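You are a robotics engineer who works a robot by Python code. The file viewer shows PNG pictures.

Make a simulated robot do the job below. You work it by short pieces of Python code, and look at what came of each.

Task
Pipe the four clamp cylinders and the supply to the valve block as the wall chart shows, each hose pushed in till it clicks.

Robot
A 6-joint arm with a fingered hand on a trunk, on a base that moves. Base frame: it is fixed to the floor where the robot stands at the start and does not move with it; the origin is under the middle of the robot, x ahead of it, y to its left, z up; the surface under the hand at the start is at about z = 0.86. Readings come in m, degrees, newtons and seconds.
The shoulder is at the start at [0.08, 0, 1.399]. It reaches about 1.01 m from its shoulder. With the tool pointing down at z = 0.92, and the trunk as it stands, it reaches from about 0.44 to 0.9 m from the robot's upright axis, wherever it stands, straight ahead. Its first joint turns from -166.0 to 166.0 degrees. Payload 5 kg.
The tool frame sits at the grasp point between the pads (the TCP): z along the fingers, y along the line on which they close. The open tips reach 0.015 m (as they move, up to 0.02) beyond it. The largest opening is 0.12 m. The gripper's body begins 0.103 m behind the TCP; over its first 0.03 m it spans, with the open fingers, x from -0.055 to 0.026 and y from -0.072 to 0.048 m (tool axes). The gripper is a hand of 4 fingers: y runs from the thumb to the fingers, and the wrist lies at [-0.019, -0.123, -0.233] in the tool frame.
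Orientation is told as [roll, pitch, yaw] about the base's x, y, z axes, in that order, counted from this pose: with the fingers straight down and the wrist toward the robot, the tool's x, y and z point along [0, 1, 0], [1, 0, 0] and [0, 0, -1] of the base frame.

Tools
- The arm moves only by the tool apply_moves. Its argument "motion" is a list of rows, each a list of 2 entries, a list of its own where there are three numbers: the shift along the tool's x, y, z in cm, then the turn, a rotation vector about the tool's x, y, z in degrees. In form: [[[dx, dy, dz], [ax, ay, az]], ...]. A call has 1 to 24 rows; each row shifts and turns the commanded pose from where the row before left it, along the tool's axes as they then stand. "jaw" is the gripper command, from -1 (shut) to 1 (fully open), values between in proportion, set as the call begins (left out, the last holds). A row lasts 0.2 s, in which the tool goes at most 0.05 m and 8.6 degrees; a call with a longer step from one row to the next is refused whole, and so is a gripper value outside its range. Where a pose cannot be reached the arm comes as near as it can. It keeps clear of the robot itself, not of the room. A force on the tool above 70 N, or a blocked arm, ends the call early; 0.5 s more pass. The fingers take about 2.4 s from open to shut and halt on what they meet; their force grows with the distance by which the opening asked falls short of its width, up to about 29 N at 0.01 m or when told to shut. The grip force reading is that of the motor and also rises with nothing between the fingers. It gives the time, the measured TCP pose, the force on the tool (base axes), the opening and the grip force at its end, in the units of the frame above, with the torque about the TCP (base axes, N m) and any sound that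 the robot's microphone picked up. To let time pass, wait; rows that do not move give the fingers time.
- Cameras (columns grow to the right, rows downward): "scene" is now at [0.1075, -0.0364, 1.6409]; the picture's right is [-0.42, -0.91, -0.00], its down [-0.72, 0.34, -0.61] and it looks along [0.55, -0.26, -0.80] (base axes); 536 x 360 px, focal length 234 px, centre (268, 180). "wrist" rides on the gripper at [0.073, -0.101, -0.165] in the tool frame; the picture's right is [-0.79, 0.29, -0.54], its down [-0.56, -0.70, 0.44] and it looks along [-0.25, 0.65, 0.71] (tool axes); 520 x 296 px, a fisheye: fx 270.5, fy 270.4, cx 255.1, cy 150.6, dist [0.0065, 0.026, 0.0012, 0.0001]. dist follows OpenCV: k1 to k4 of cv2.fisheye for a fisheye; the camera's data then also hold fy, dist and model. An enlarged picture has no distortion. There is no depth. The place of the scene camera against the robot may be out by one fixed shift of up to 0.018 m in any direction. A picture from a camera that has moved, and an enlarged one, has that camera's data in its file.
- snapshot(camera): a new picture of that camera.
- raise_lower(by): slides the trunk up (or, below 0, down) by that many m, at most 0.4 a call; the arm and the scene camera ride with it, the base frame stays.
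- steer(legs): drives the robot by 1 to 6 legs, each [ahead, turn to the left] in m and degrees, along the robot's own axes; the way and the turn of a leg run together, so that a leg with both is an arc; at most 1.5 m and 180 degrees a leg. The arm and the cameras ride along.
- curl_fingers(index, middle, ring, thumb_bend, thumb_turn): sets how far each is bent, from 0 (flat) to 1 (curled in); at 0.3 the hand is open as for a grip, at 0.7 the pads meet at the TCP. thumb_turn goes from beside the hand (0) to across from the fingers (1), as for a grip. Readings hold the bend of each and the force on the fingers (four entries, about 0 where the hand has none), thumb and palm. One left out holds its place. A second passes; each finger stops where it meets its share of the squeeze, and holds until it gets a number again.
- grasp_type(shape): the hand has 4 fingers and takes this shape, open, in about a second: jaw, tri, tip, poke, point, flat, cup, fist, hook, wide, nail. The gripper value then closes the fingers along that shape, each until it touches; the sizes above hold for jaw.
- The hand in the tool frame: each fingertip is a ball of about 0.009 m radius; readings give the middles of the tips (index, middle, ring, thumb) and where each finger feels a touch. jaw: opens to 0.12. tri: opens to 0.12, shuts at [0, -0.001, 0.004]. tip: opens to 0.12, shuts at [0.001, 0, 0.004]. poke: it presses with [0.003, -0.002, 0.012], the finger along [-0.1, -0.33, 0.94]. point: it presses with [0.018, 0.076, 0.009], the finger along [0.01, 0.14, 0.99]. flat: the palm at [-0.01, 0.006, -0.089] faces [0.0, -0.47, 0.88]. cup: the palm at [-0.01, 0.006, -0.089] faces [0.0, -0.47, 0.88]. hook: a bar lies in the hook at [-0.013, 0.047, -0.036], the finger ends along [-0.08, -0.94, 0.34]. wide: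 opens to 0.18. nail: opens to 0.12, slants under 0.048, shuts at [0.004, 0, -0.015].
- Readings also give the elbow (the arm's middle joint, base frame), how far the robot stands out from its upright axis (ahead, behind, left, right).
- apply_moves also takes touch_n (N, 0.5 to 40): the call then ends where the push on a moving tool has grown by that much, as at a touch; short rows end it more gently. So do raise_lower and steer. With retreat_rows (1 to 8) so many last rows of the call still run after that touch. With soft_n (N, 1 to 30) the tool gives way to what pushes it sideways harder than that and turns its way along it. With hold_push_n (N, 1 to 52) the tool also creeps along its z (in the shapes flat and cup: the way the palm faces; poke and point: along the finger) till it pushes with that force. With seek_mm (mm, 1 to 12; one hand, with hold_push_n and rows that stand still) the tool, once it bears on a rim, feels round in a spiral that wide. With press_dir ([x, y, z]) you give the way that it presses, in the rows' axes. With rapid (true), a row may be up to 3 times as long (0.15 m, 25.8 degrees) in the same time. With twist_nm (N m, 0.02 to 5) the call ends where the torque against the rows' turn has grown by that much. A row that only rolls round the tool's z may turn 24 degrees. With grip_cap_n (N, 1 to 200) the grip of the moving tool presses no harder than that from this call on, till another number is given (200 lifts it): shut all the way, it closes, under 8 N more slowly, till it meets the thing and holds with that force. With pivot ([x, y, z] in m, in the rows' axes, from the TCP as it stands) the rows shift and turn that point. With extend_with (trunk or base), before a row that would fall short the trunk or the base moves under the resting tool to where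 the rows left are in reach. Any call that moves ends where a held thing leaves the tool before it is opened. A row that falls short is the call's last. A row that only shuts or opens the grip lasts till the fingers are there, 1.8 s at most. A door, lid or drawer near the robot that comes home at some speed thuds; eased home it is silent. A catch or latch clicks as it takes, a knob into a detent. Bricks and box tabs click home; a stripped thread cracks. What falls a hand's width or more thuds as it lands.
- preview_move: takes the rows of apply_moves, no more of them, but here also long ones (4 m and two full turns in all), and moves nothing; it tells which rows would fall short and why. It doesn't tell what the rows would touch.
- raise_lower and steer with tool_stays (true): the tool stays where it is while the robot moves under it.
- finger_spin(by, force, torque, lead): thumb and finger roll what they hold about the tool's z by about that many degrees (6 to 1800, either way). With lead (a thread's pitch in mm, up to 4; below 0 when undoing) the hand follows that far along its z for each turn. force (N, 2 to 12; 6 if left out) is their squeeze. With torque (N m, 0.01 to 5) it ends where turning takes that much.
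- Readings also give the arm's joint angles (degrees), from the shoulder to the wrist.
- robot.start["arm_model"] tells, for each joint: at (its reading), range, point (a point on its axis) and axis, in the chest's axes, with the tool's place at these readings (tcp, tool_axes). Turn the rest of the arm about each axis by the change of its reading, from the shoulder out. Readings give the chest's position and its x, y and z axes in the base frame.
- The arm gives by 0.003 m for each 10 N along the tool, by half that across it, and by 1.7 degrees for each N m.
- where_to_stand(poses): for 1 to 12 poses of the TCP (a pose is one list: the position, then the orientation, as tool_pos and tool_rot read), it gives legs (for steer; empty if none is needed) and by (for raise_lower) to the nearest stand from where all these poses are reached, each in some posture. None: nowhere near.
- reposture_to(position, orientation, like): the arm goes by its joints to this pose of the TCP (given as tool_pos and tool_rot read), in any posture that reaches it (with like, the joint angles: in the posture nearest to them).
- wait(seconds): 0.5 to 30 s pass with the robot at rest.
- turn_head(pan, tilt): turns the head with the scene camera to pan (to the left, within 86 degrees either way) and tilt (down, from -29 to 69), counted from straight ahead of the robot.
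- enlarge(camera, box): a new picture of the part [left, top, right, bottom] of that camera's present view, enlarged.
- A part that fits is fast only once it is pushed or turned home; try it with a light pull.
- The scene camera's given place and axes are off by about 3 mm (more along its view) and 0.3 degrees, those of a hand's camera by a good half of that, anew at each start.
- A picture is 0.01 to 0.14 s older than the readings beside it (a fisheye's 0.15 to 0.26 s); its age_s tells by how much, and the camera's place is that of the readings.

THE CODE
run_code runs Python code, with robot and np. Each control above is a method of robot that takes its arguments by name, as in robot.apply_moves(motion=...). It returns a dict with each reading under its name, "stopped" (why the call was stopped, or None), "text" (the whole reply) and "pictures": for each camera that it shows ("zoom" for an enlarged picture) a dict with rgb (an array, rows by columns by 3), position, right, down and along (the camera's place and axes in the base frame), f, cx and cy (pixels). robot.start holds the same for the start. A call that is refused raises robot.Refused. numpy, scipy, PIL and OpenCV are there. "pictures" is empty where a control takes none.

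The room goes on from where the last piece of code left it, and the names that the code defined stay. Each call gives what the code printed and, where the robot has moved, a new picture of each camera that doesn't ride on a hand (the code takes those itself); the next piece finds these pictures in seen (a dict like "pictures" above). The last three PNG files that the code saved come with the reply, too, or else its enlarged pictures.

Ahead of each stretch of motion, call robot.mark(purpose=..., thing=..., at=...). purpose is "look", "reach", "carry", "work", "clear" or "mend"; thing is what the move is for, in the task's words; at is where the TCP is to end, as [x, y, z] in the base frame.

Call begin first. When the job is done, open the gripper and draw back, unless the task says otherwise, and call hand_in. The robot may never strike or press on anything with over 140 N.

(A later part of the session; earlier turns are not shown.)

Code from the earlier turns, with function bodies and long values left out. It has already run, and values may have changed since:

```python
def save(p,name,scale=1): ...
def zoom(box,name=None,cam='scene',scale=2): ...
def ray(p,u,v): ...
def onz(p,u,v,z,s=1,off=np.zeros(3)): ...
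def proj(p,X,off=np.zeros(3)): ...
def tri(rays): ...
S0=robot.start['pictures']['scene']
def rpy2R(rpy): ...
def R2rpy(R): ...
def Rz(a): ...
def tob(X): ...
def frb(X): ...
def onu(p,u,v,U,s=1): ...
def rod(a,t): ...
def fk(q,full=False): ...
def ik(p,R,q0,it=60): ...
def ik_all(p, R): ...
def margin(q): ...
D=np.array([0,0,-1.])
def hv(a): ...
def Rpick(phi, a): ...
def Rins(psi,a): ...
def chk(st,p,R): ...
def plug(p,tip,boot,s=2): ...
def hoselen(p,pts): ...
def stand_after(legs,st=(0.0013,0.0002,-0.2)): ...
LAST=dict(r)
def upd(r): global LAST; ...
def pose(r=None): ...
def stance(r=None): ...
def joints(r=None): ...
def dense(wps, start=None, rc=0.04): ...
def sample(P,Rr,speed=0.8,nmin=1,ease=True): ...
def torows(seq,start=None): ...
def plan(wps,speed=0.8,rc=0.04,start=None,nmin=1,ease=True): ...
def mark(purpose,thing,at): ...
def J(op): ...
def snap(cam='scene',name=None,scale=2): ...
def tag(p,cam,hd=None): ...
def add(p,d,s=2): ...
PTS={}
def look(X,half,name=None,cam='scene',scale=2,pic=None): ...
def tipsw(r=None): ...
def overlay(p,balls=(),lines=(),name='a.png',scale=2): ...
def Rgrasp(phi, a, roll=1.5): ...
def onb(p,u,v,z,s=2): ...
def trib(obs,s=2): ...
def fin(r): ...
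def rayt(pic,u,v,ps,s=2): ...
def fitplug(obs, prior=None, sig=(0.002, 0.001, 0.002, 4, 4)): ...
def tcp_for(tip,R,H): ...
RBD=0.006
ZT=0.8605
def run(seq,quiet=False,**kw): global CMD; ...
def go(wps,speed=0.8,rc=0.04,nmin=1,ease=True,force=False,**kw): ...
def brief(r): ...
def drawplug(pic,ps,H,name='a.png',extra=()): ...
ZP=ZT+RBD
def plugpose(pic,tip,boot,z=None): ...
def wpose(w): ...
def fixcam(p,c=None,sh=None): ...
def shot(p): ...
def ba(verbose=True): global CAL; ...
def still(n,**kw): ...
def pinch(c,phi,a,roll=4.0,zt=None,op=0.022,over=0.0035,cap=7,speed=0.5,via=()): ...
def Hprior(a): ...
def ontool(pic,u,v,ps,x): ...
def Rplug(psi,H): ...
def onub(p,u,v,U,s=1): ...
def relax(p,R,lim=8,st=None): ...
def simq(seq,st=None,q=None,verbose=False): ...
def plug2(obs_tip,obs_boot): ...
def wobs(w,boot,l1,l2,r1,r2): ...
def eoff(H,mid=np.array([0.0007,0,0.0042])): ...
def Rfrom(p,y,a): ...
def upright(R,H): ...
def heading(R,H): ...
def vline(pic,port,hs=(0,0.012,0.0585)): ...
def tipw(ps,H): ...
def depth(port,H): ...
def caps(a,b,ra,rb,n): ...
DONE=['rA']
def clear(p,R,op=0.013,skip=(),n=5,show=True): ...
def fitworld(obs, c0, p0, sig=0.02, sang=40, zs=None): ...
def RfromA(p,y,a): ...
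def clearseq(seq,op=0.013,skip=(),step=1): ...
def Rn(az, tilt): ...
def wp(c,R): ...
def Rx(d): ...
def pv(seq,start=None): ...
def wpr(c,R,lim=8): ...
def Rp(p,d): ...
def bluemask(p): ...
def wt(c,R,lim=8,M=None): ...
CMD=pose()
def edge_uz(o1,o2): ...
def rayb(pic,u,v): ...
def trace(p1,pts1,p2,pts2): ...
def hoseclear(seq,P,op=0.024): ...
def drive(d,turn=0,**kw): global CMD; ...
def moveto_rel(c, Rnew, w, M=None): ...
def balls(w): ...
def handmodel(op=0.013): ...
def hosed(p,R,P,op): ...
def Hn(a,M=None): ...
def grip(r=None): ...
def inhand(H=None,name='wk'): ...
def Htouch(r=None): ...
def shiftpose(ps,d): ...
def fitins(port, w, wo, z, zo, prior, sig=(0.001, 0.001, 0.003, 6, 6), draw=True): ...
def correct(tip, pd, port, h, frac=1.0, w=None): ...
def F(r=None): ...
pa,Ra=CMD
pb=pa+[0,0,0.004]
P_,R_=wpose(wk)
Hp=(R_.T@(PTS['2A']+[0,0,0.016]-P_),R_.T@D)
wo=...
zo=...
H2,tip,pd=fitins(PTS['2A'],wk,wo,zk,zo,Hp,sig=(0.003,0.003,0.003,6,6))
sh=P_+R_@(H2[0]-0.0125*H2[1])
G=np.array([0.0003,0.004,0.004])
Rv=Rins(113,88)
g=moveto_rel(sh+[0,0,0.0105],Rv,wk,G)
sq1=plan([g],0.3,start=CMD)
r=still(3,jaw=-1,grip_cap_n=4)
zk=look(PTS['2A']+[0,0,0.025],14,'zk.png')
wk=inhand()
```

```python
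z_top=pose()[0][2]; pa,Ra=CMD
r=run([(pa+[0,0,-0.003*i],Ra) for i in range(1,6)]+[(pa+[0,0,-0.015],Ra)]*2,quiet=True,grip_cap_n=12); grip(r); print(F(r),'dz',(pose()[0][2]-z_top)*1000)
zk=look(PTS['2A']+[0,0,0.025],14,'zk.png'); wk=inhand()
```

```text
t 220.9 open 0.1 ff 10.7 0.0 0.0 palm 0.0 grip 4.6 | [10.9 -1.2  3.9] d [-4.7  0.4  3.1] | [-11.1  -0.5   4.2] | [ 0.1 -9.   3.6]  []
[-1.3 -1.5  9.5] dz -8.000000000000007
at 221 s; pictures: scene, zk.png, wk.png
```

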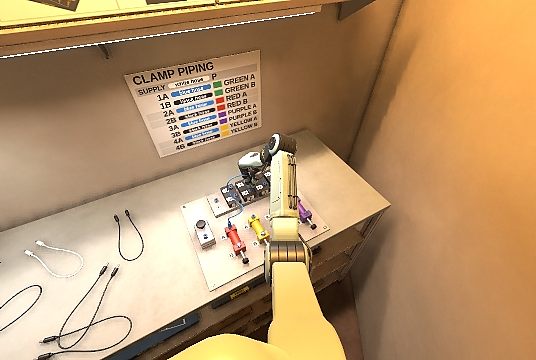

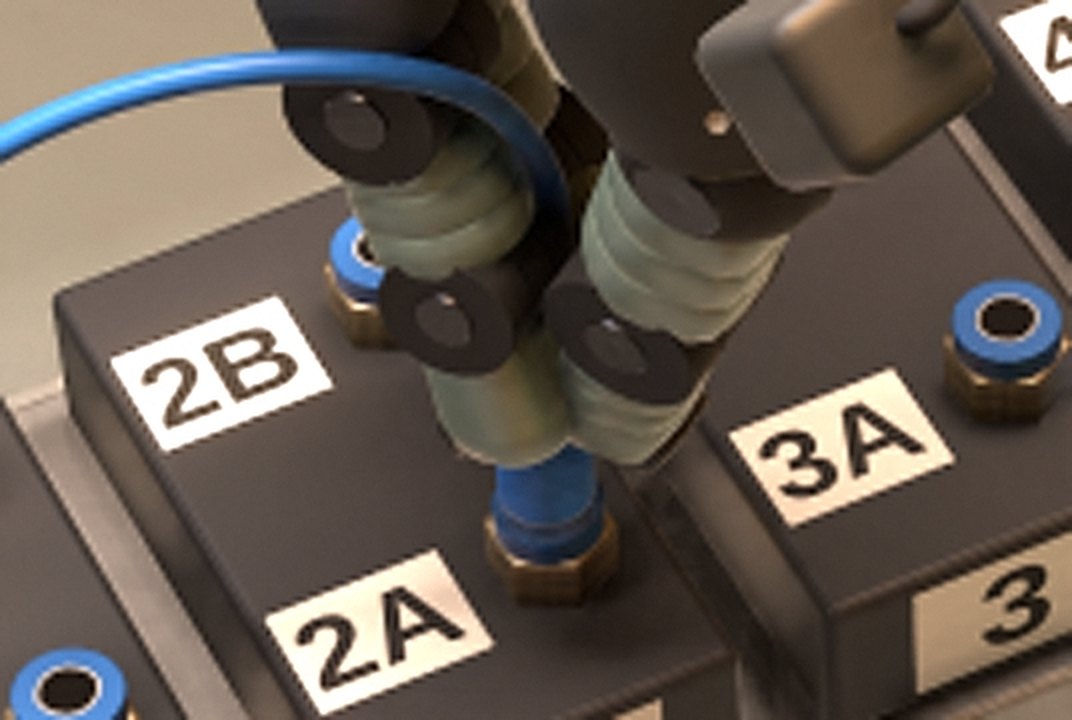

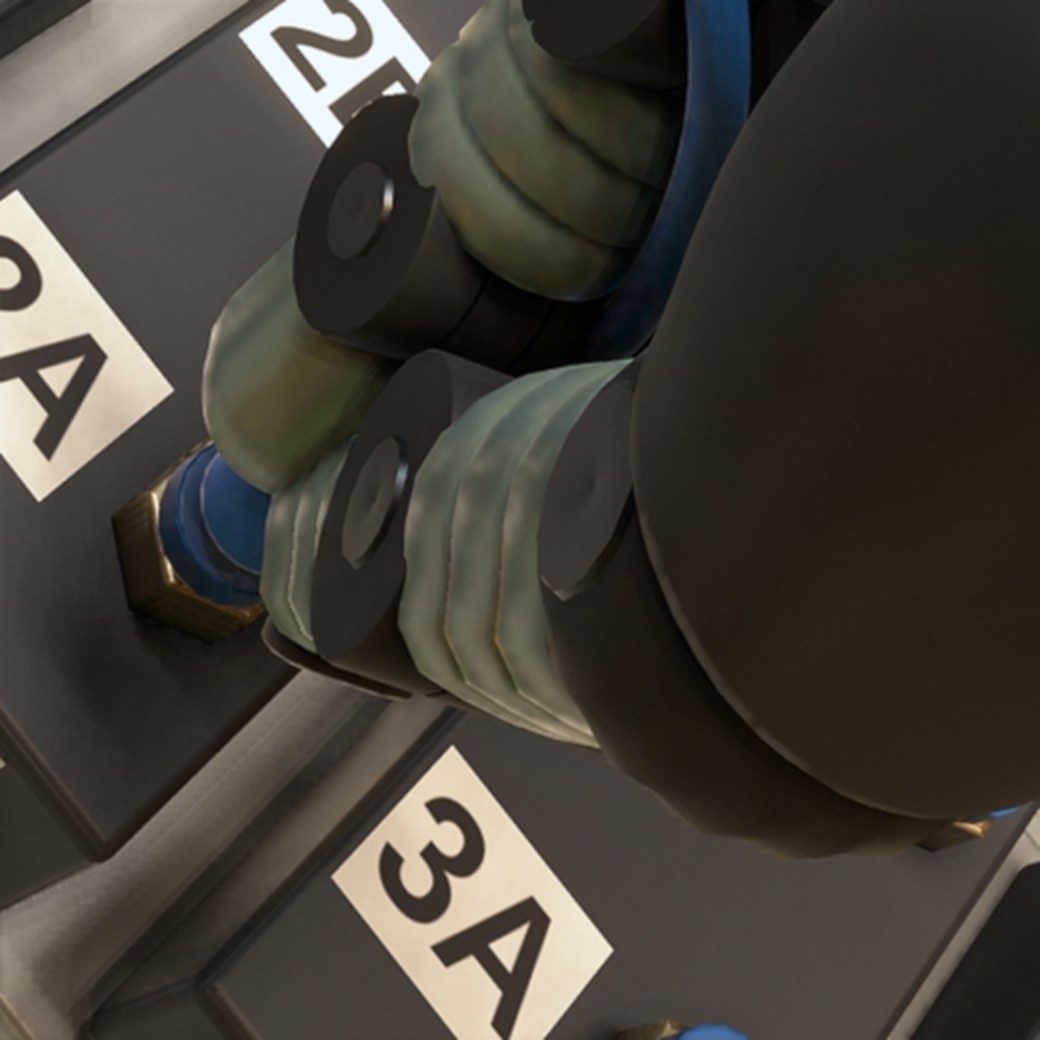

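```python
pa,Ra=CMD; pb=pa+Ra@np.array([0.0015,0.001,0])
r=run([(pb+[0,0,-0.0025*i],Ra) for i in range(1,4)]+[(pb+[0,0,-0.0075],Ra)]*2,quiet=True); grip(r); print(F(r),'dz',(pose()[0][2]-z_top)*1000)
zk=look(PTS['2A']+[0,0,0.025],14,'zk.png'); wk=inhand()
```

```text
t 222.0 open 0.1 ff 15.7 14.5 11.4 palm 0.1 grip 4.9 | [10.5 -1.6  3.8] d [-4.2  1.8  2.2] | [-11.2  -1.1   4.2] d [6.  2.8 5.4] | [ 0.1 -9.   3.6] d [1.4 5.3 2. ]  [('heard', 'snap')]
[-1.7 -2.5 16.2] dz -11.399999999999967
at 222 s; pictures: scene, zk.png, wk.png
```

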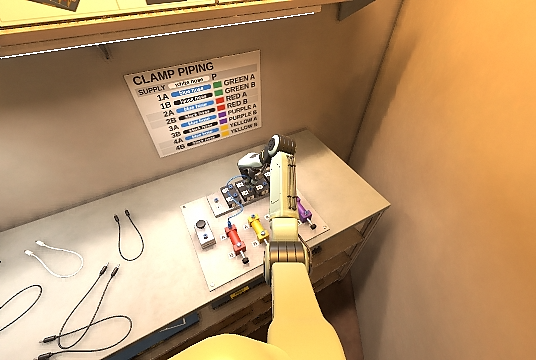

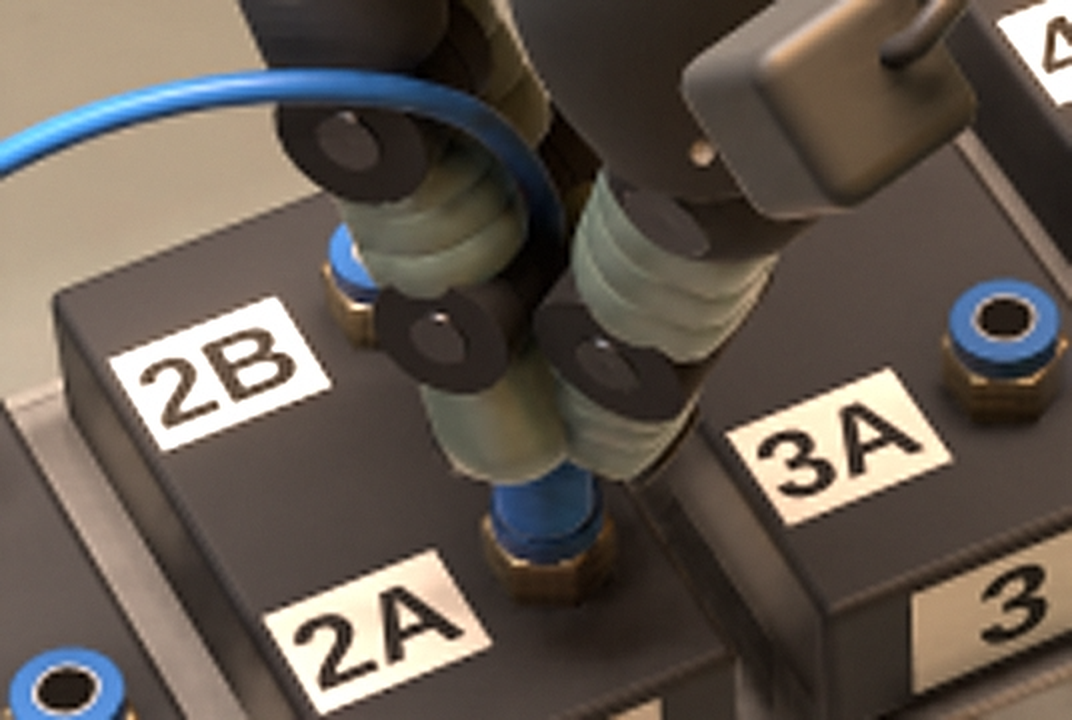

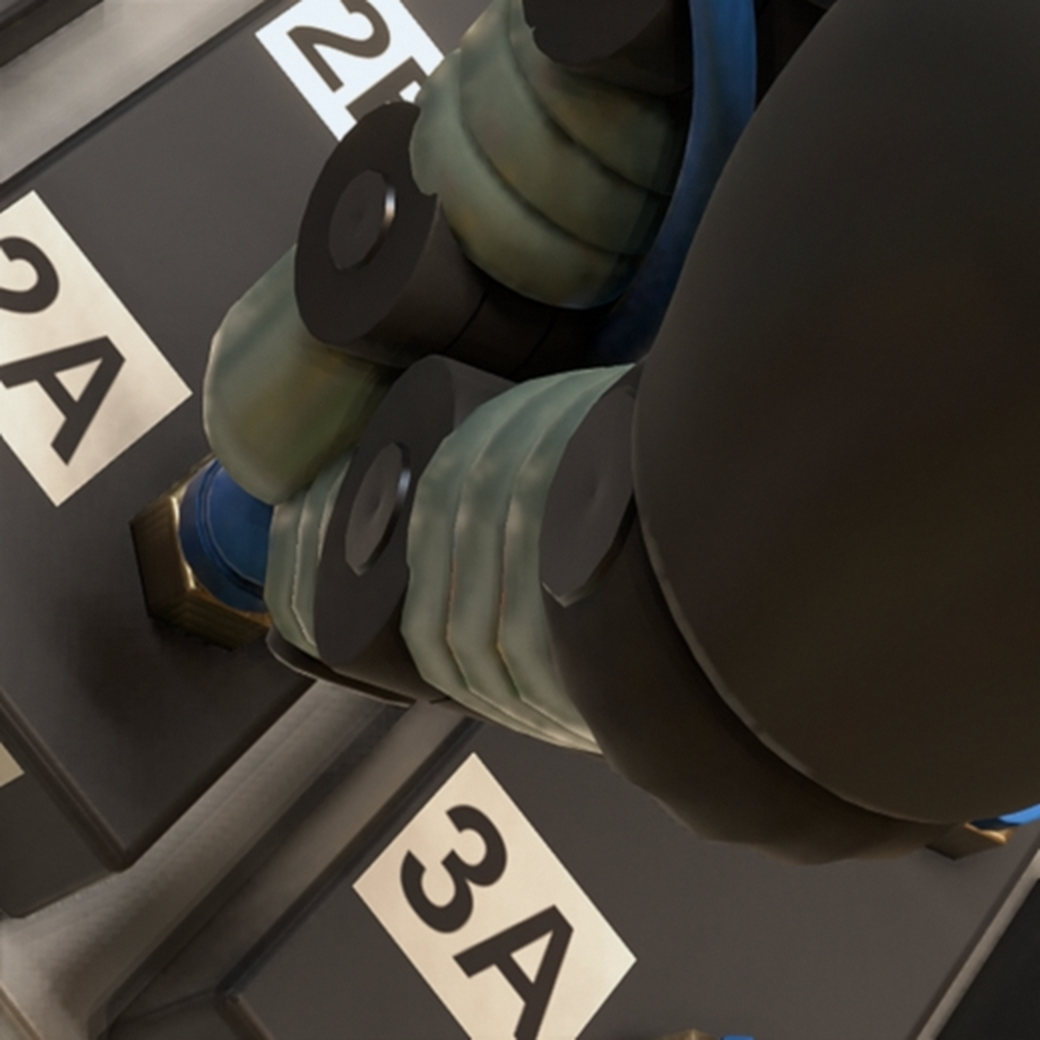

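```python
DONE.append('2A')
mark('clear','blue hose in valve port 2A',[0.76,-0.78,1.08])
pa,Ra=CMD; xh=Ra[:,0].copy(); xh[2]=0
r=run([(pa+[0,0,0.005],Ra),(pa+[0,0,0.010],Ra),(pa+[0,0,0.012],Ra)],jaw=J(0.03),quiet=True); grip(r)
W1=[(CMD[0]-0.035*xh+[0,0,0.025],Ra),wt((0.74,-0.80,1.07),Rins(85,85)),wt((0.62,-0.78,1.10),Rpick(-121,0))]
sq1=plan(W1,0.8,start=CMD); print(simq(sq1)); clearseq(sq1,0.03)
r=run(sq1+[sq1[-1]])
zl=look([0.73,-0.66,0.96],55,'zl.png'); w7=snap('wrist','w7.png')
import os,glob; print(os.getcwd(),[(f,int(os.path.getmtime(f))%100000) for f in sorted(glob.glob('*.png'),key=os.path.getmtime)][:40])
```

```text
t 223.1 open 30.1 ff 0.0 0.0 0.0 palm 0.0 grip 0.1 | [11.  25.5  4.8] | [-11.   25.7   3.8] | [  0.6 -24.9   3.6]  []
{'n': 11, 'margin': 7.9, 'err': 0.0, 'step': 9.2, 'elbowz': 1.143, 'wristz': 1.327, 'wall': 0.415, 'q': array([ -55.3,   28. ,  120.5,    2.6, -107.1,   -2.2])}
  min clearance 4 mm itip-2Aplug at row 0 of 11
t 225.9 p [ 0.6207 -0.7808  1.1056] F [-0.7  0.8 -1.1] grip 0.1 q [ -55.4   27.8  120.9    2.3 -107.1   -2.1] stop: None []
  err mm [0.7 0.1 1.3] deg 0.27
/workdir/runs/start0 [('c.png', 41395), ('a.png', 41920), ('b.png', 41923), ('s0.png', 42107), ('z0.png', 42109), ('w0.png', 42110), ('a1.png', 42185), ('a2.png', 42188), ('w1.png', 42367), ('w1o.png', 42367), ('z1.png', 42369), ('w2.png', 42381), ('w2o.png', 42391), ('w3.png', 42408), ('w3o.png', 42408), ('w4.png', 42519), ('w5.png', 42537), ('w4o.png', 42557), ('w6.png', 42587), ('w6o.png', 42601), ('w8.png', 42624), ('w9.png', 42748), ('z2.png', 42782), ('za.png', 42804), ('wa.png', 42807), ('zb.png', 42808), ('zc.png', 42939), ('wc.png', 42942), ('m.png', 42943), ('wdo.png', 43001), ('wd.png', 43018), ('ze.png', 43059), ('we0.png', 43080), ('we1.png', 43085), ('zf.png',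 43097), ('wf.png', 43099), ('wg.png', 43148), ('wh.png', 43151), ('zg.png', 43152), ('wi.png', 43213)]
at 226 s; pictures: scene, zl.png, w7.png
```

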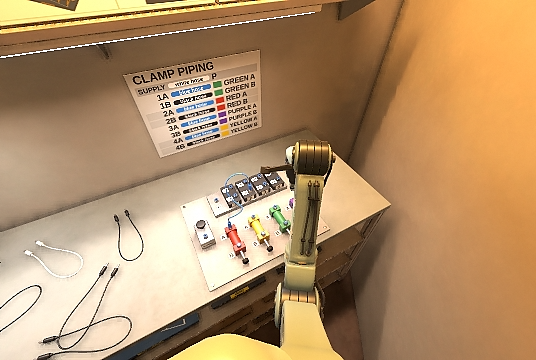

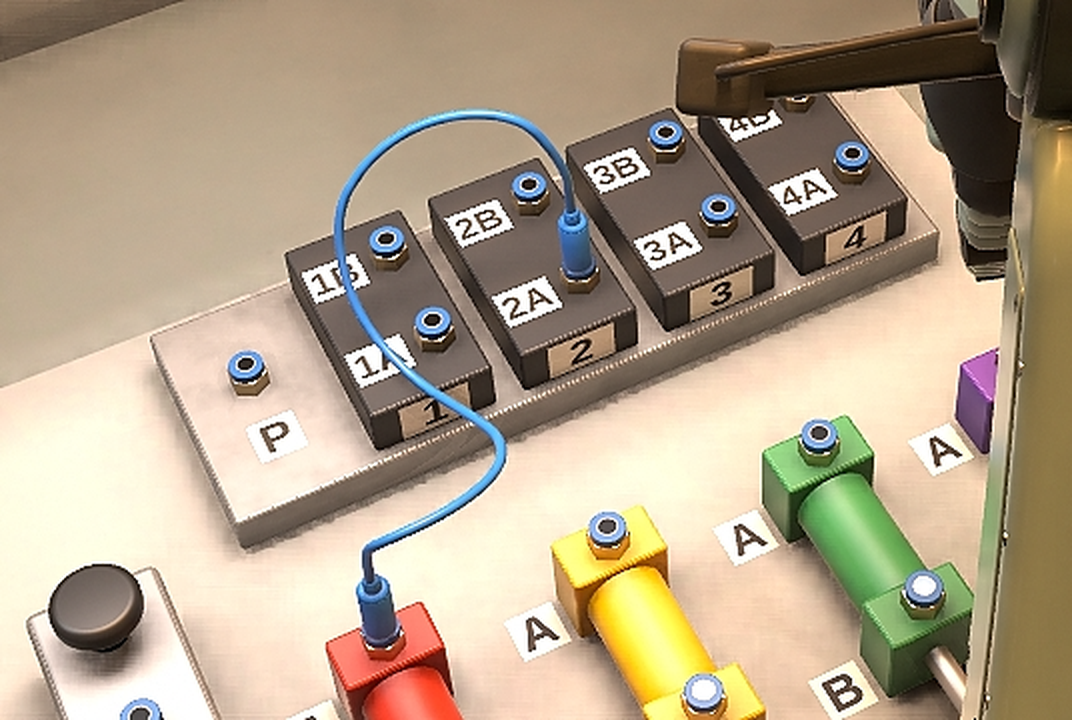

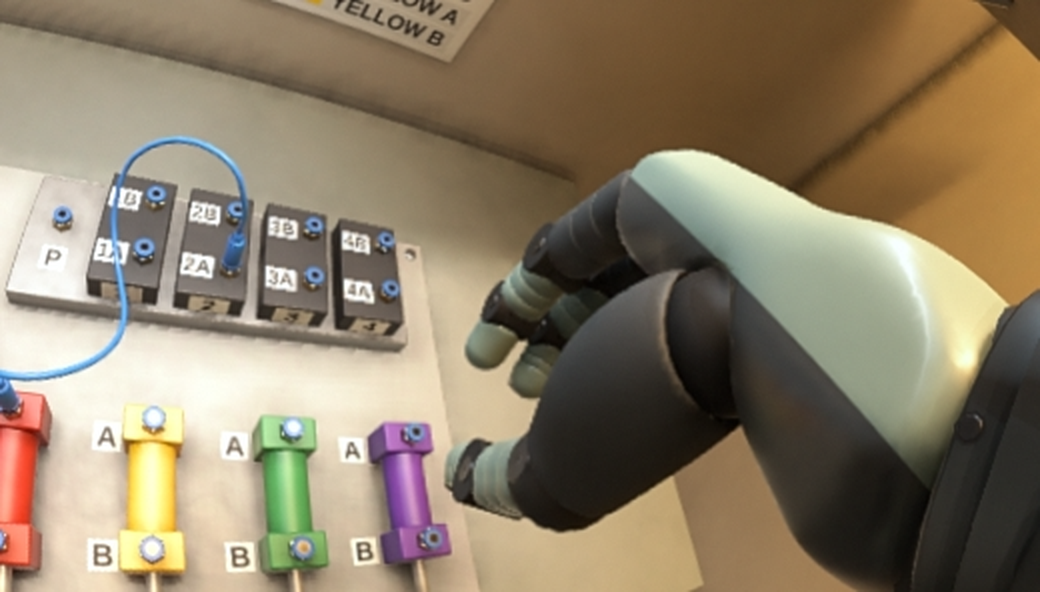

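```python
s0=snap('scene','s0.png'); print(stance(),pose(),joints()); print({k:LAST[k] for k in LAST if k not in('text','pictures')})
z=look(np.array([0.72,-0.66,0.95]),70,'z0.png')
```

```text
(np.float64(0.13302184254918195), np.float64(-0.39511127471235324), np.float64(-90.23658741949751), np.float64(1.3992)) (array([ 0.6207, -0.7808,  1.1056]), array([[ 0.5185,  0.8523,  0.0692],
       [ 0.8551, -0.5167, -0.044 ],
       [-0.0017,  0.0819, -0.9966]])) [ -55.4   27.8  120.9    2.3 -107.1   -2.1]
{'stopped': None, 'time_s': 225.9, 'tool_pos': [0.2701, -0.9602, 1.1056], 'tool_rot': [-0.1, -4.7, -54.0], 'ft_force': [-0.3, 1.0, -1.1], 'wrist_torque': [0.0, 0.01, -0.01], 'opening': 0.0292, 'gripper_force': 0.1, 'shape': 'tri', 'bend': [0.6, 0.6, 0.95, 0.61, 1.0], 'finger forces': [0.0, 0.0, 0.0, 0.1, 0.0, 0.0], 'fingertips': [[0.0119, 0.0234, 0.0049], [-0.012, 0.024, 0.0043], [-0.0324, -0.0093, -0.0659], [0.0006, -0.0249, 0.0036]], 'joint angles': [-55.4, 27.8, 0.0, 120.9, 2.3, -107.1, -2.1], 'elbow': [0.0606, -0.6815, 1.0567], "joints allow a turn about the tool's z of": [50.0, -50.0], 'trunk travel left (down, up)': [-0.678, 0.162], 'robot x, y, heading': [-0.0299, -0.4144, -112.9], 'stands out': [0.448, 0.296, 0.547, 0.338], 'chest position': [-0.0303, -0.4158, 1.3992], 'chest axes': [[-0.3909, -0.9204, -0.0001], [0.9204, -0.3909, -0.0004], [0.0003, -0.0003, 1.0]], 'head pan, tilt': [62.0, 47.0]}
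at 226 s; pictures: s0.png, z0.png
```

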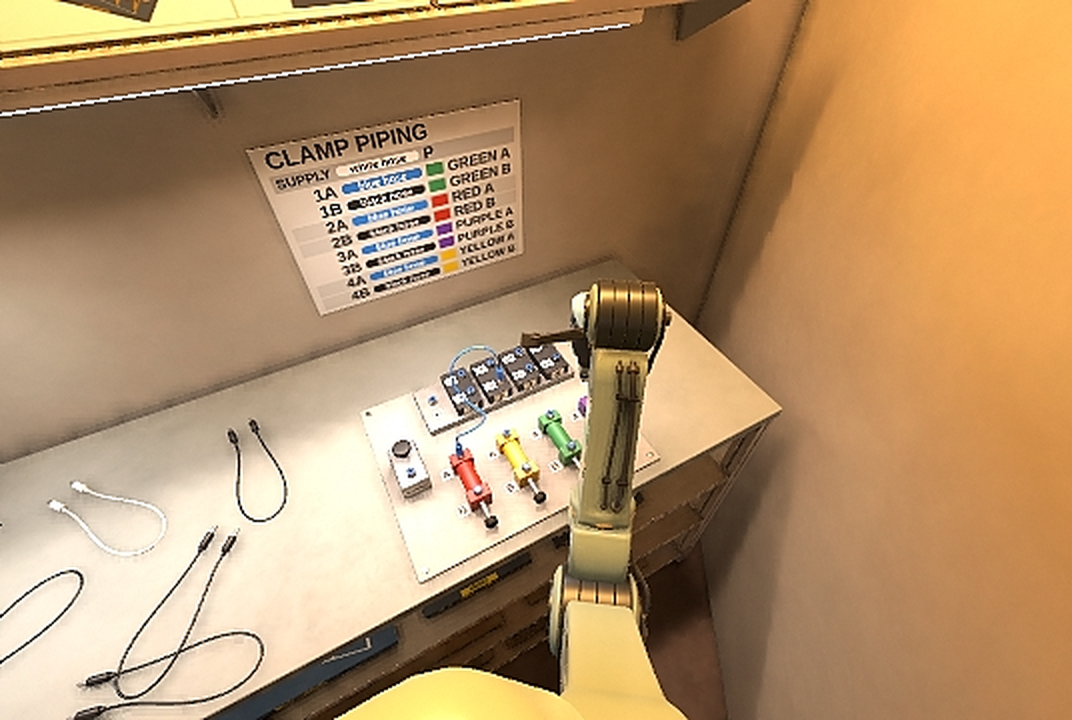

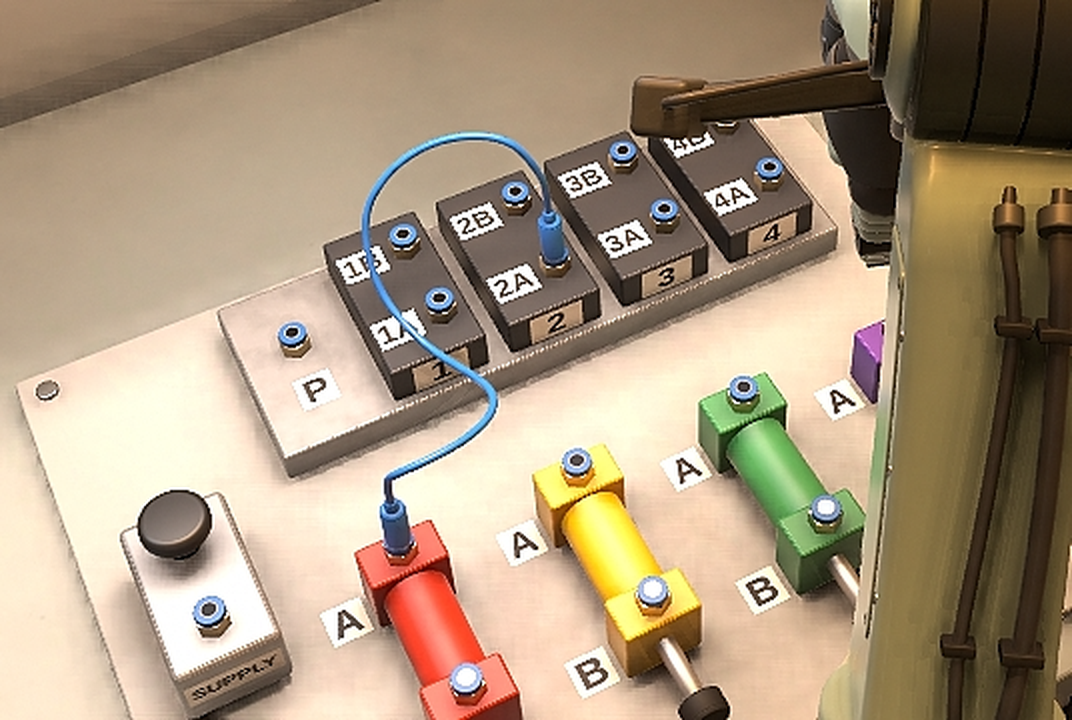

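```python
save(robot.start['pictures']['scene'],'st.png',2)
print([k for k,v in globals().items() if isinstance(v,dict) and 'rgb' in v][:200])
```

```text
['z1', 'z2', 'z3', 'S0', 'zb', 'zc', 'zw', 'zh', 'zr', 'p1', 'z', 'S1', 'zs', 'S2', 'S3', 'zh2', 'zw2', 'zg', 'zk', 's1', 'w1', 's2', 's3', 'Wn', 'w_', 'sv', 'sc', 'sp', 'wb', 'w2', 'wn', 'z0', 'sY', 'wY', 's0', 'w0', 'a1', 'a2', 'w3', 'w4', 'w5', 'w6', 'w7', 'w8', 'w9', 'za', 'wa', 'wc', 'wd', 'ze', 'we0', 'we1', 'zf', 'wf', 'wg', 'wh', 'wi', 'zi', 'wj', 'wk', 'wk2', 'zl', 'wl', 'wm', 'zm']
at 226 s; pictures: st.png
```

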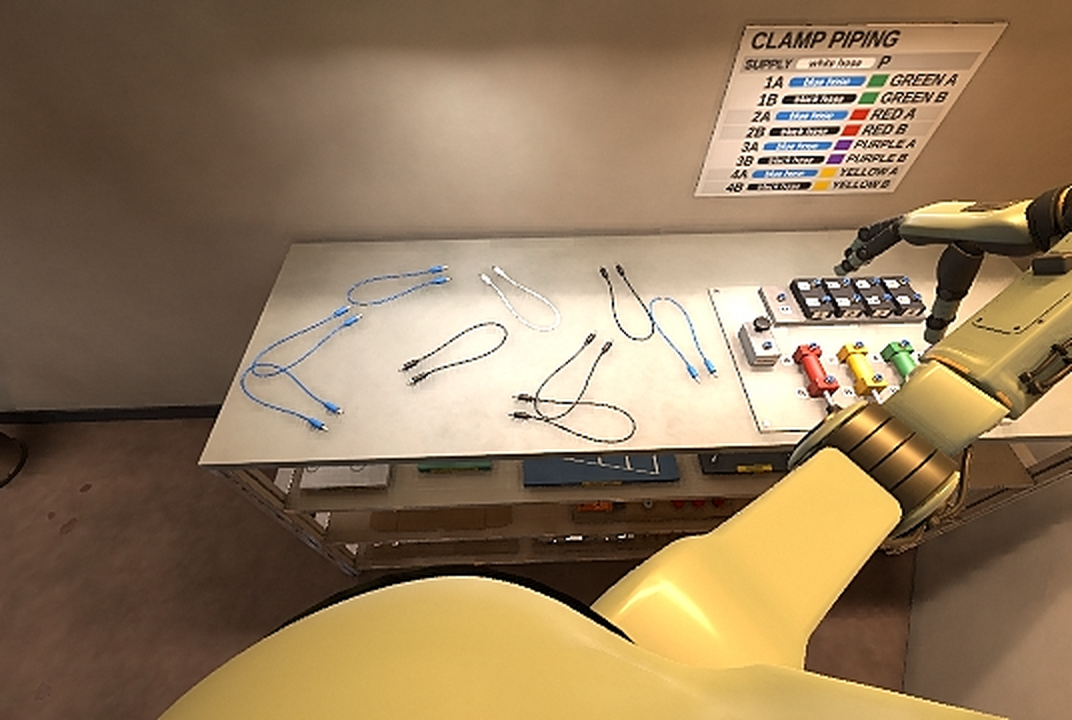

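```python
print(S0.get('cam'),S0.get('hd'))
for uv in [(0,715),(0,600),(0,500),(28,455),(160,715),(300,610),(0,420)]:
    print(uv,onb(S0,*uv,0.0))
# reach study: tri grasp at overhang
def best(st,p,R):
    s=[q for q in chk(st,p,R) if q[4]<0 and q[2]>11]
    return (round(margin(s[0])),np.round(s[0])) if s else None
for dv in (0.2,0.3,0.4):
  for az in (160,180,200,220):
    for dr in (15,35,55):
        p=hv(az)*np.cos(np.radians(dr))+D*np.sin(np.radians(dr)); R=Rfrom(p,hv(az+90),62)
        print(dv,az,dr,best((0.134,0.3+dv,-90,1.399),np.array([0.455,0.3,0.85]),R))
```

```text
scene 0.0
(0, 715) [ 0.1708  1.5091 -0.    ]
(0, 600) [0.4696 1.6981 0.    ]
(0, 500) [0.8032 1.9091 0.    ]
(28, 455) [ 0.9796  1.9166 -0.    ]
(160, 715) [0.1525 1.0619 0.    ]
(300, 610) [0.4023 0.7397 0.    ]
(0, 420) [1.141  2.1227 0.    ]
0.2 160 15 None
0.2 160 35 None
0.2 160 55 None
0.2 180 15 None
0.2 180 35 None
0.2 180 55 (2, array([ -90.,   -5.,  118.,  -41., -113.,   72.]))
0.2 200 15 None
0.2 200 35 (1, array([ -94.,   -1.,  111.,  -48., -114.,   46.]))
0.2 200 55 (14, array([ -90.,  -11.,  123.,  -38., -101.,   56.]))
0.2 220 15 (5, array([-102.,   -1.,  103.,  -59., -110.,   28.]))
0.2 220 35 (14, array([ -96.,   -9.,  118.,  -46., -101.,   34.]))
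0.2 220 55 (19, array([-85., -17., 128., -30., -87.,  38.]))
0.3 160 15 None
0.3 160 35 None
0.3 160 55 (0, array([ -74.,    3.,  109.,  -41., -115.,   75.]))
0.3 180 15 None
0.3 180 35 (0, array([ -77.,    7.,  101.,  -48., -115.,   49.]))
0.3 180 55 (12, array([ -74.,   -3.,  116.,  -38., -103.,   59.]))
0.3 200 15 (5, array([ -83.,    7.,   93.,  -58., -110.,   30.]))
0.3 200 35 (12, array([ -78.,   -0.,  110.,  -46., -103.,   36.]))
0.3 200 55 (24, array([-71.,  -9., 121., -32., -91.,  42.]))
0.3 220 15 (18, array([-86.,  -2., 104., -58., -97.,  19.]))
0.3 220 35 (25, array([-77.,  -8., 117., -41., -90.,  21.]))
0.3 220 55 (22, array([-64., -13., 125., -20., -80.,  20.]))
0.4 160 15 None
0.4 160 35 None
0.4 160 55 (9, array([ -61.,    8.,  103.,  -39., -106.,   66.]))
0.4 180 15 (4, array([ -68.,   20.,   75.,  -57., -111.,   37.]))
0.4 180 35 (10, array([ -64.,   11.,   95.,  -46., -105.,   42.]))
0.4 180 55 (20, array([-59.,   2., 110., -35., -95.,  48.]))
0.4 200 15 (16, array([-71.,  10.,  89., -58., -99.,  24.]))
0.4 200 35 (22, array([-64.,   4., 104., -43., -93.,  27.]))
0.4 200 55 (31, array([-55.,  -2., 115., -25., -84.,  29.]))
0.4 220 15 (31, array([-71.,   1., 101., -55., -84.,  11.]))
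0.4 220 35 (35, array([-61.,  -3., 112., -34., -80.,   9.]))
0.4 220 55 (30, array([-49.,  -5., 117., -11., -76.,   5.]))
at 226 s; pictures: none, as the robot has not moved
```

```python
import time
c3=np.array([0.571,0.414,ZP]); print(ZP)
R3=Rn(-121+180,0); print(best((0.134,0.66,-90.2,1.399),*wp(c3,R3)),best((0.134,0.66,-90.2,1.399),*wp(c3+[0,0,0.05],R3)))
mark('reach','blue hose',wp(c3,R3)[0])
upd(robot.grasp_type(shape='nail')); SHAPE='nail'
r=drive(-1.055); print(r['text'][:300]); print(pose())
s1=tag(snap('scene','s1.png'),'scene')
z1_=look(np.array([0.66,0.42,ZT]),70,'z1.png')
```

```text
0.8665
(31, array([-69.,  -3., 116.,  -6., -76.,  10.])) (25, array([-69.,  -1., 122.,  -6., -85.,   9.]))
  stance [  0.142   0.667 -90.66    1.398] None t 232.6
time_s: 232.6
tool_pos: [0.6855, 0.015, 1.1049]
tool_rot: [-0.3, -4.5, -54.5]
ft_force: [0.2, 1.0, 0.5]
wrist_torque: [0.0, -0.02, -0.01]
opening: 0.1182
gripper_force: 0.1
shape: nail
bend: [0.3, 0.93, 0.95, 0.27, 0.97]
finger forces: [0.0, 0.0, 0.1, 0.0, 0.0, 0.0]
fingertips: [[-0.0001, 0.0674, 0.
(array([0.6262, 0.2792, 1.1049]), array([[ 0.5262,  0.848 ,  0.064 ],
       [ 0.8504, -0.5242, -0.0457],
       [-0.0052,  0.0785, -0.9969]]))
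at 233 s; pictures: scene, s1.png, z1.png
```

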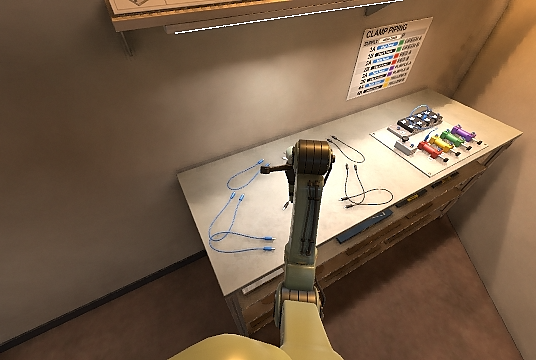

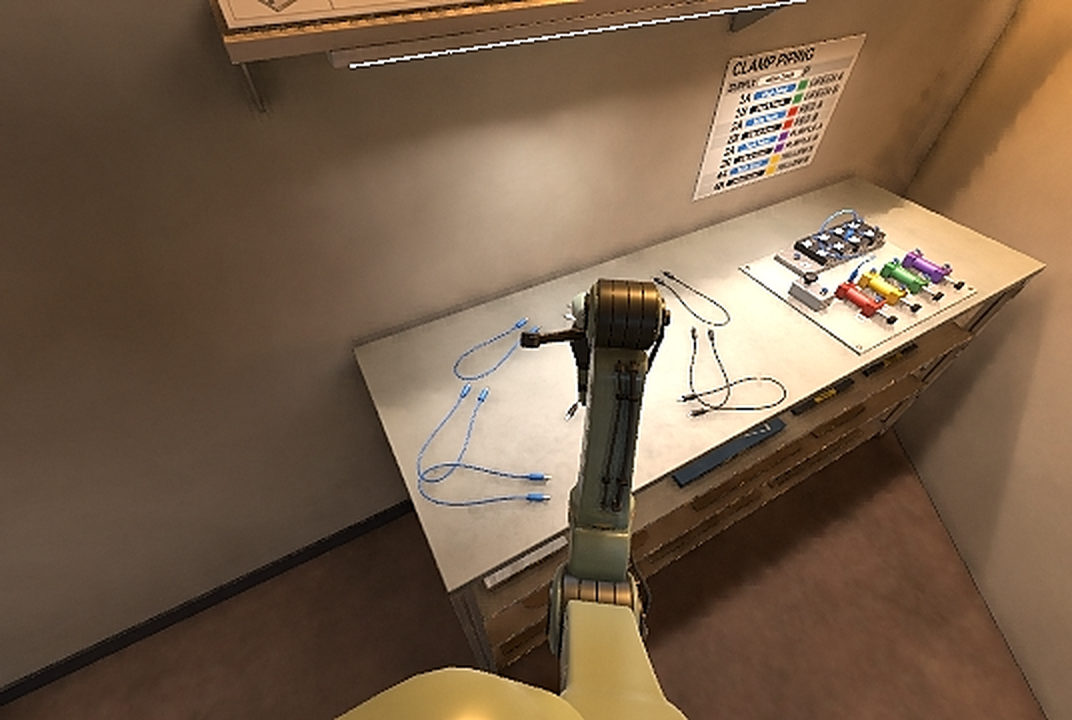

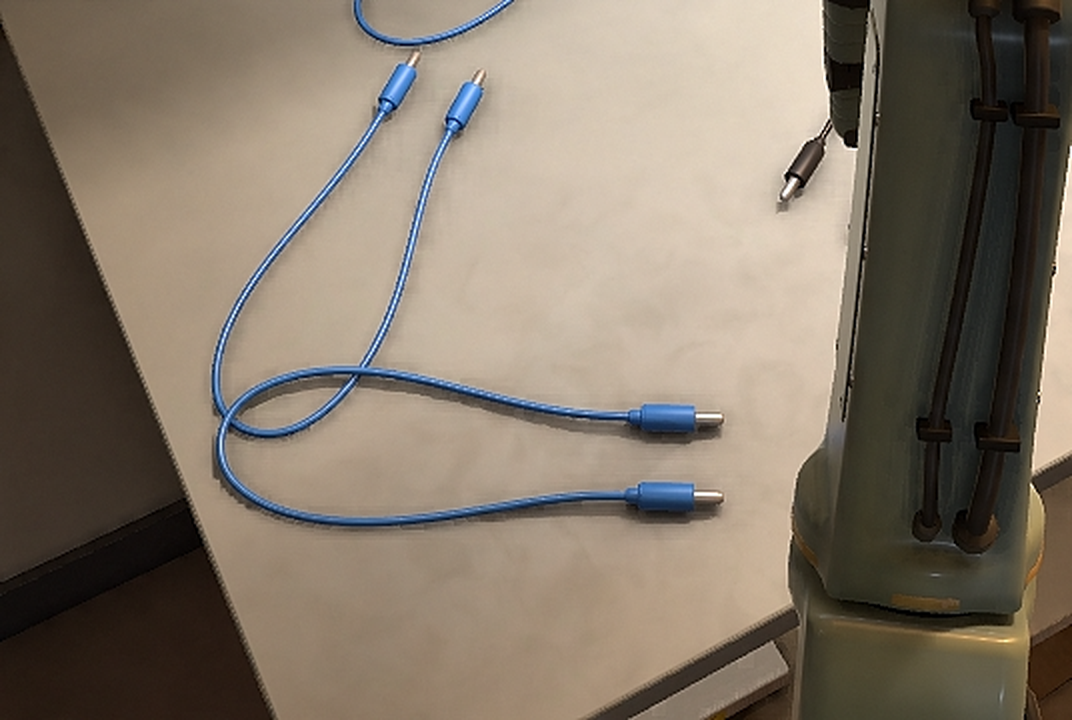

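```python
c,phi=plugpose(z1_,(724,497),(625,495)); c2,phi2=plugpose(z1_,(724,419),(628,417))
plugpose(z1_,(418,52),(383,113)); plugpose(z1_,(484,70),(449,134))
Rg=Rn(phi+180,0)
seq=plan([wp(c+[0.004,-0.01,0.09],Rg),wp(c+[0,0,0.03],Rg)],speed=0.7,start=CMD); print(simq(seq))
seq=seq+[seq[-1]]
mark('reach','blue hose plug',wp(c,Rg)[0])
r=run(seq,jaw=J(0.021)); grip(r)
w1=tag(zoom([185,130,335,280],'w1.png',cam='wrist'),'wrist'); overlay(w1,[(c,0.006,'red'),(c2,0.006,'red')]+balls(w1),name='w1o.png')
```

```text
plug [0.5627 0.4011 0.8665] phi -120.1 len 0.0467
plug [0.598  0.3807 0.8665] phi -120.1 len 0.0467
plug [0.8518 0.4142 0.8665] phi -47.8 len 0.0472
plug [0.821  0.3874 0.8665] phi -48.3 len 0.0487
{'n': 10, 'margin': 8.2, 'err': 0.0, 'step': 5.0, 'elbowz': 1.114, 'wristz': 1.319, 'wall': 0.616, 'q': array([-65.2,  -2.8, 120.5,  -2.8, -80.8,   4.2])}
t 235.3 p [0.5624 0.3945 0.8805] F [-0.   0.6  0. ] grip 0.1 q [-65.1  -2.8 120.5  -2.7 -80.6   4.3] stop: None []
  err mm [-0.2 -2.6 -0. ] deg 0.29
  t 235.3 open 21.9 ff 0.0 0.0 0.0 palm 0.1 grip 0.1 | [  3.6  19.3 -15.3] | [  2.6 -21.  -17.2]  []
at 235 s; pictures: scene, w1.png, w1o.png
```

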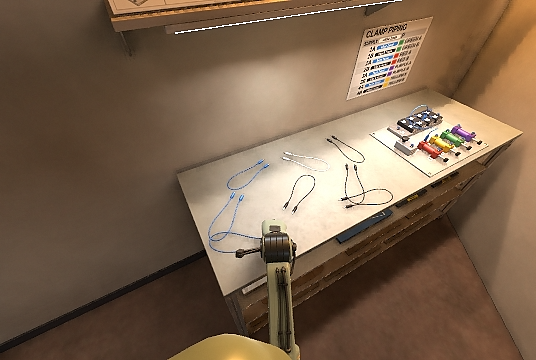

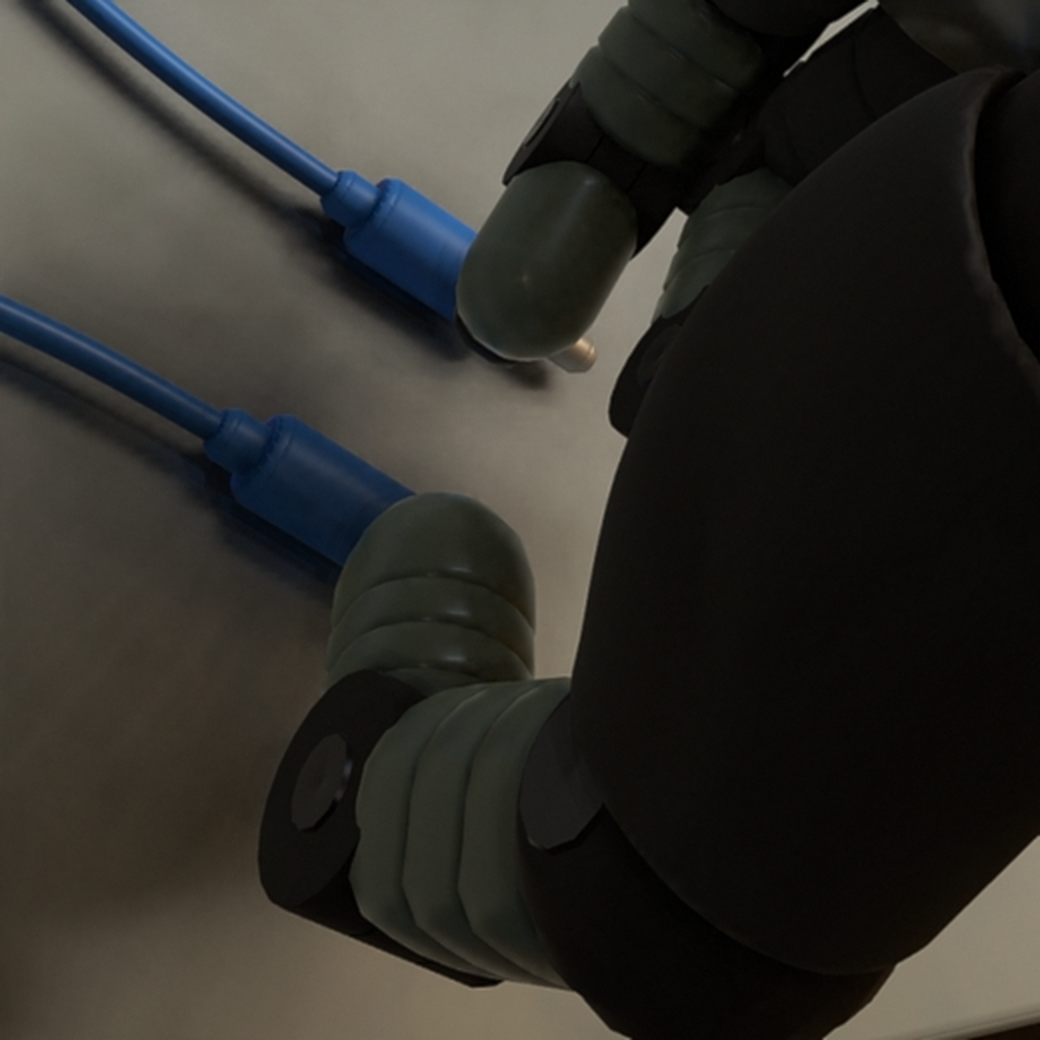

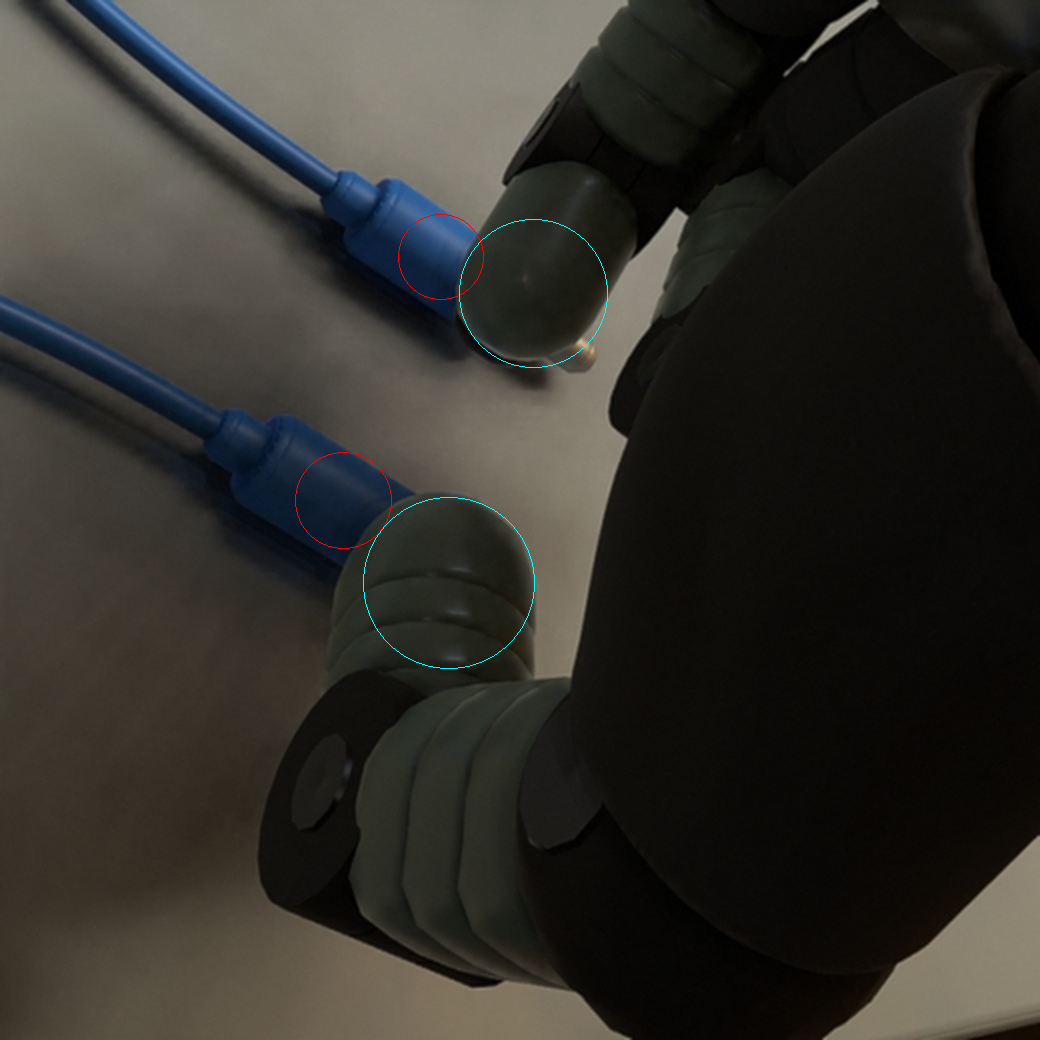

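```python
c,p=fitworld([(w1,'pt',220,433,0.0),(w1,'sil',322,433,0.006),(w1,'sil',400,485,0.006),(w1,'sil',250,511,0.006),(w1,'sil',334,565,0.006)],c,hv(phi),sig=0.004,sang=4,zs=[(0.006,ZP,0.0003),(0.032,ZP,0.0003)])
phi=np.degrees(np.arctan2(p[1],p[0])); Rg=Rn(phi+180,0); y=Rg[:,1]
P_,R_=wpose(w1); print('wpose-CMD',P_-CMD[0], 'pose',pose()[0]-CMD[0])
dcm=CMD[0]-P_; dcm[2]=0
def at(cc,h,dy=0): 
    q=wp(np.array([cc[0],cc[1],ZT+h])+y*dy,Rg); return (q[0]+dcm*0.5,q[1])
seq=plan([at(c,0.027,-0.0075),at(c,0.0135,-0.007),at(c,0.0132,0.0)],speed=0.15,rc=0.002,start=CMD); print(len(seq))
r=run(seq,jaw=J(0.03),touch_n=4); grip(r); fin(r)
w2=tag(zoom([185,130,335,280],'w2.png',cam='wrist'),'wrist')
```

```text
C [0.5618 0.4019 0.8665] p [-0.5065 -0.8623 -0.0008] az -120.4 el -0.0 sd mm [0.8 0.9 0.2] deg [0.9 0.8] maxres 2.1
wpose-CMD [-0.0013 -0.0021 -0.0003] pose [-0.0002 -0.0026 -0.    ]
7
t 237.2 p [0.557  0.3991 0.861 ] F [-0.2  0.   3.5] grip 0.0 q [-65.5  -4.9 118.8  -3.  -76.6   4.8] stop: stopped in row 7: the force on the tool changed by as much as was asked; the commanded pose now lies on the row's line, as far along as the tool got []
  err mm [-5.3  0.2  3.3] deg 0.49
  t 237.2 open 31.0 ff 3.1 0.0 0.1 palm 0.0 grip 0.0 | [  3.2  24.3 -14.2] d [-2.1 19.4  1.8] | [  3.2 -24.8 -16.4] stopped in row 7: the force on the tool changed by as much as was asked; the commanded pose now lies on the row's line, as far along as the tool got []
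  tips [0.0032, 0.0243, -0.0142] [0.0032, -0.0248, -0.0164] ff [3.1, 0.0, 0.0, 0.0, 0.1, 0.0] touch [[0.0011, 0.0437, -0.0124], None, None, None] open 0.031 grip 0.0 F [-0.2  0.   3.5] z 0.8754 0.8772 t 237.2 stopped in row 7: the force on the tool changed by as much as was asked; the commanded pose now lies on the row's line, as far along as the tool got []
at 237 s; pictures: scene, w2.png
```

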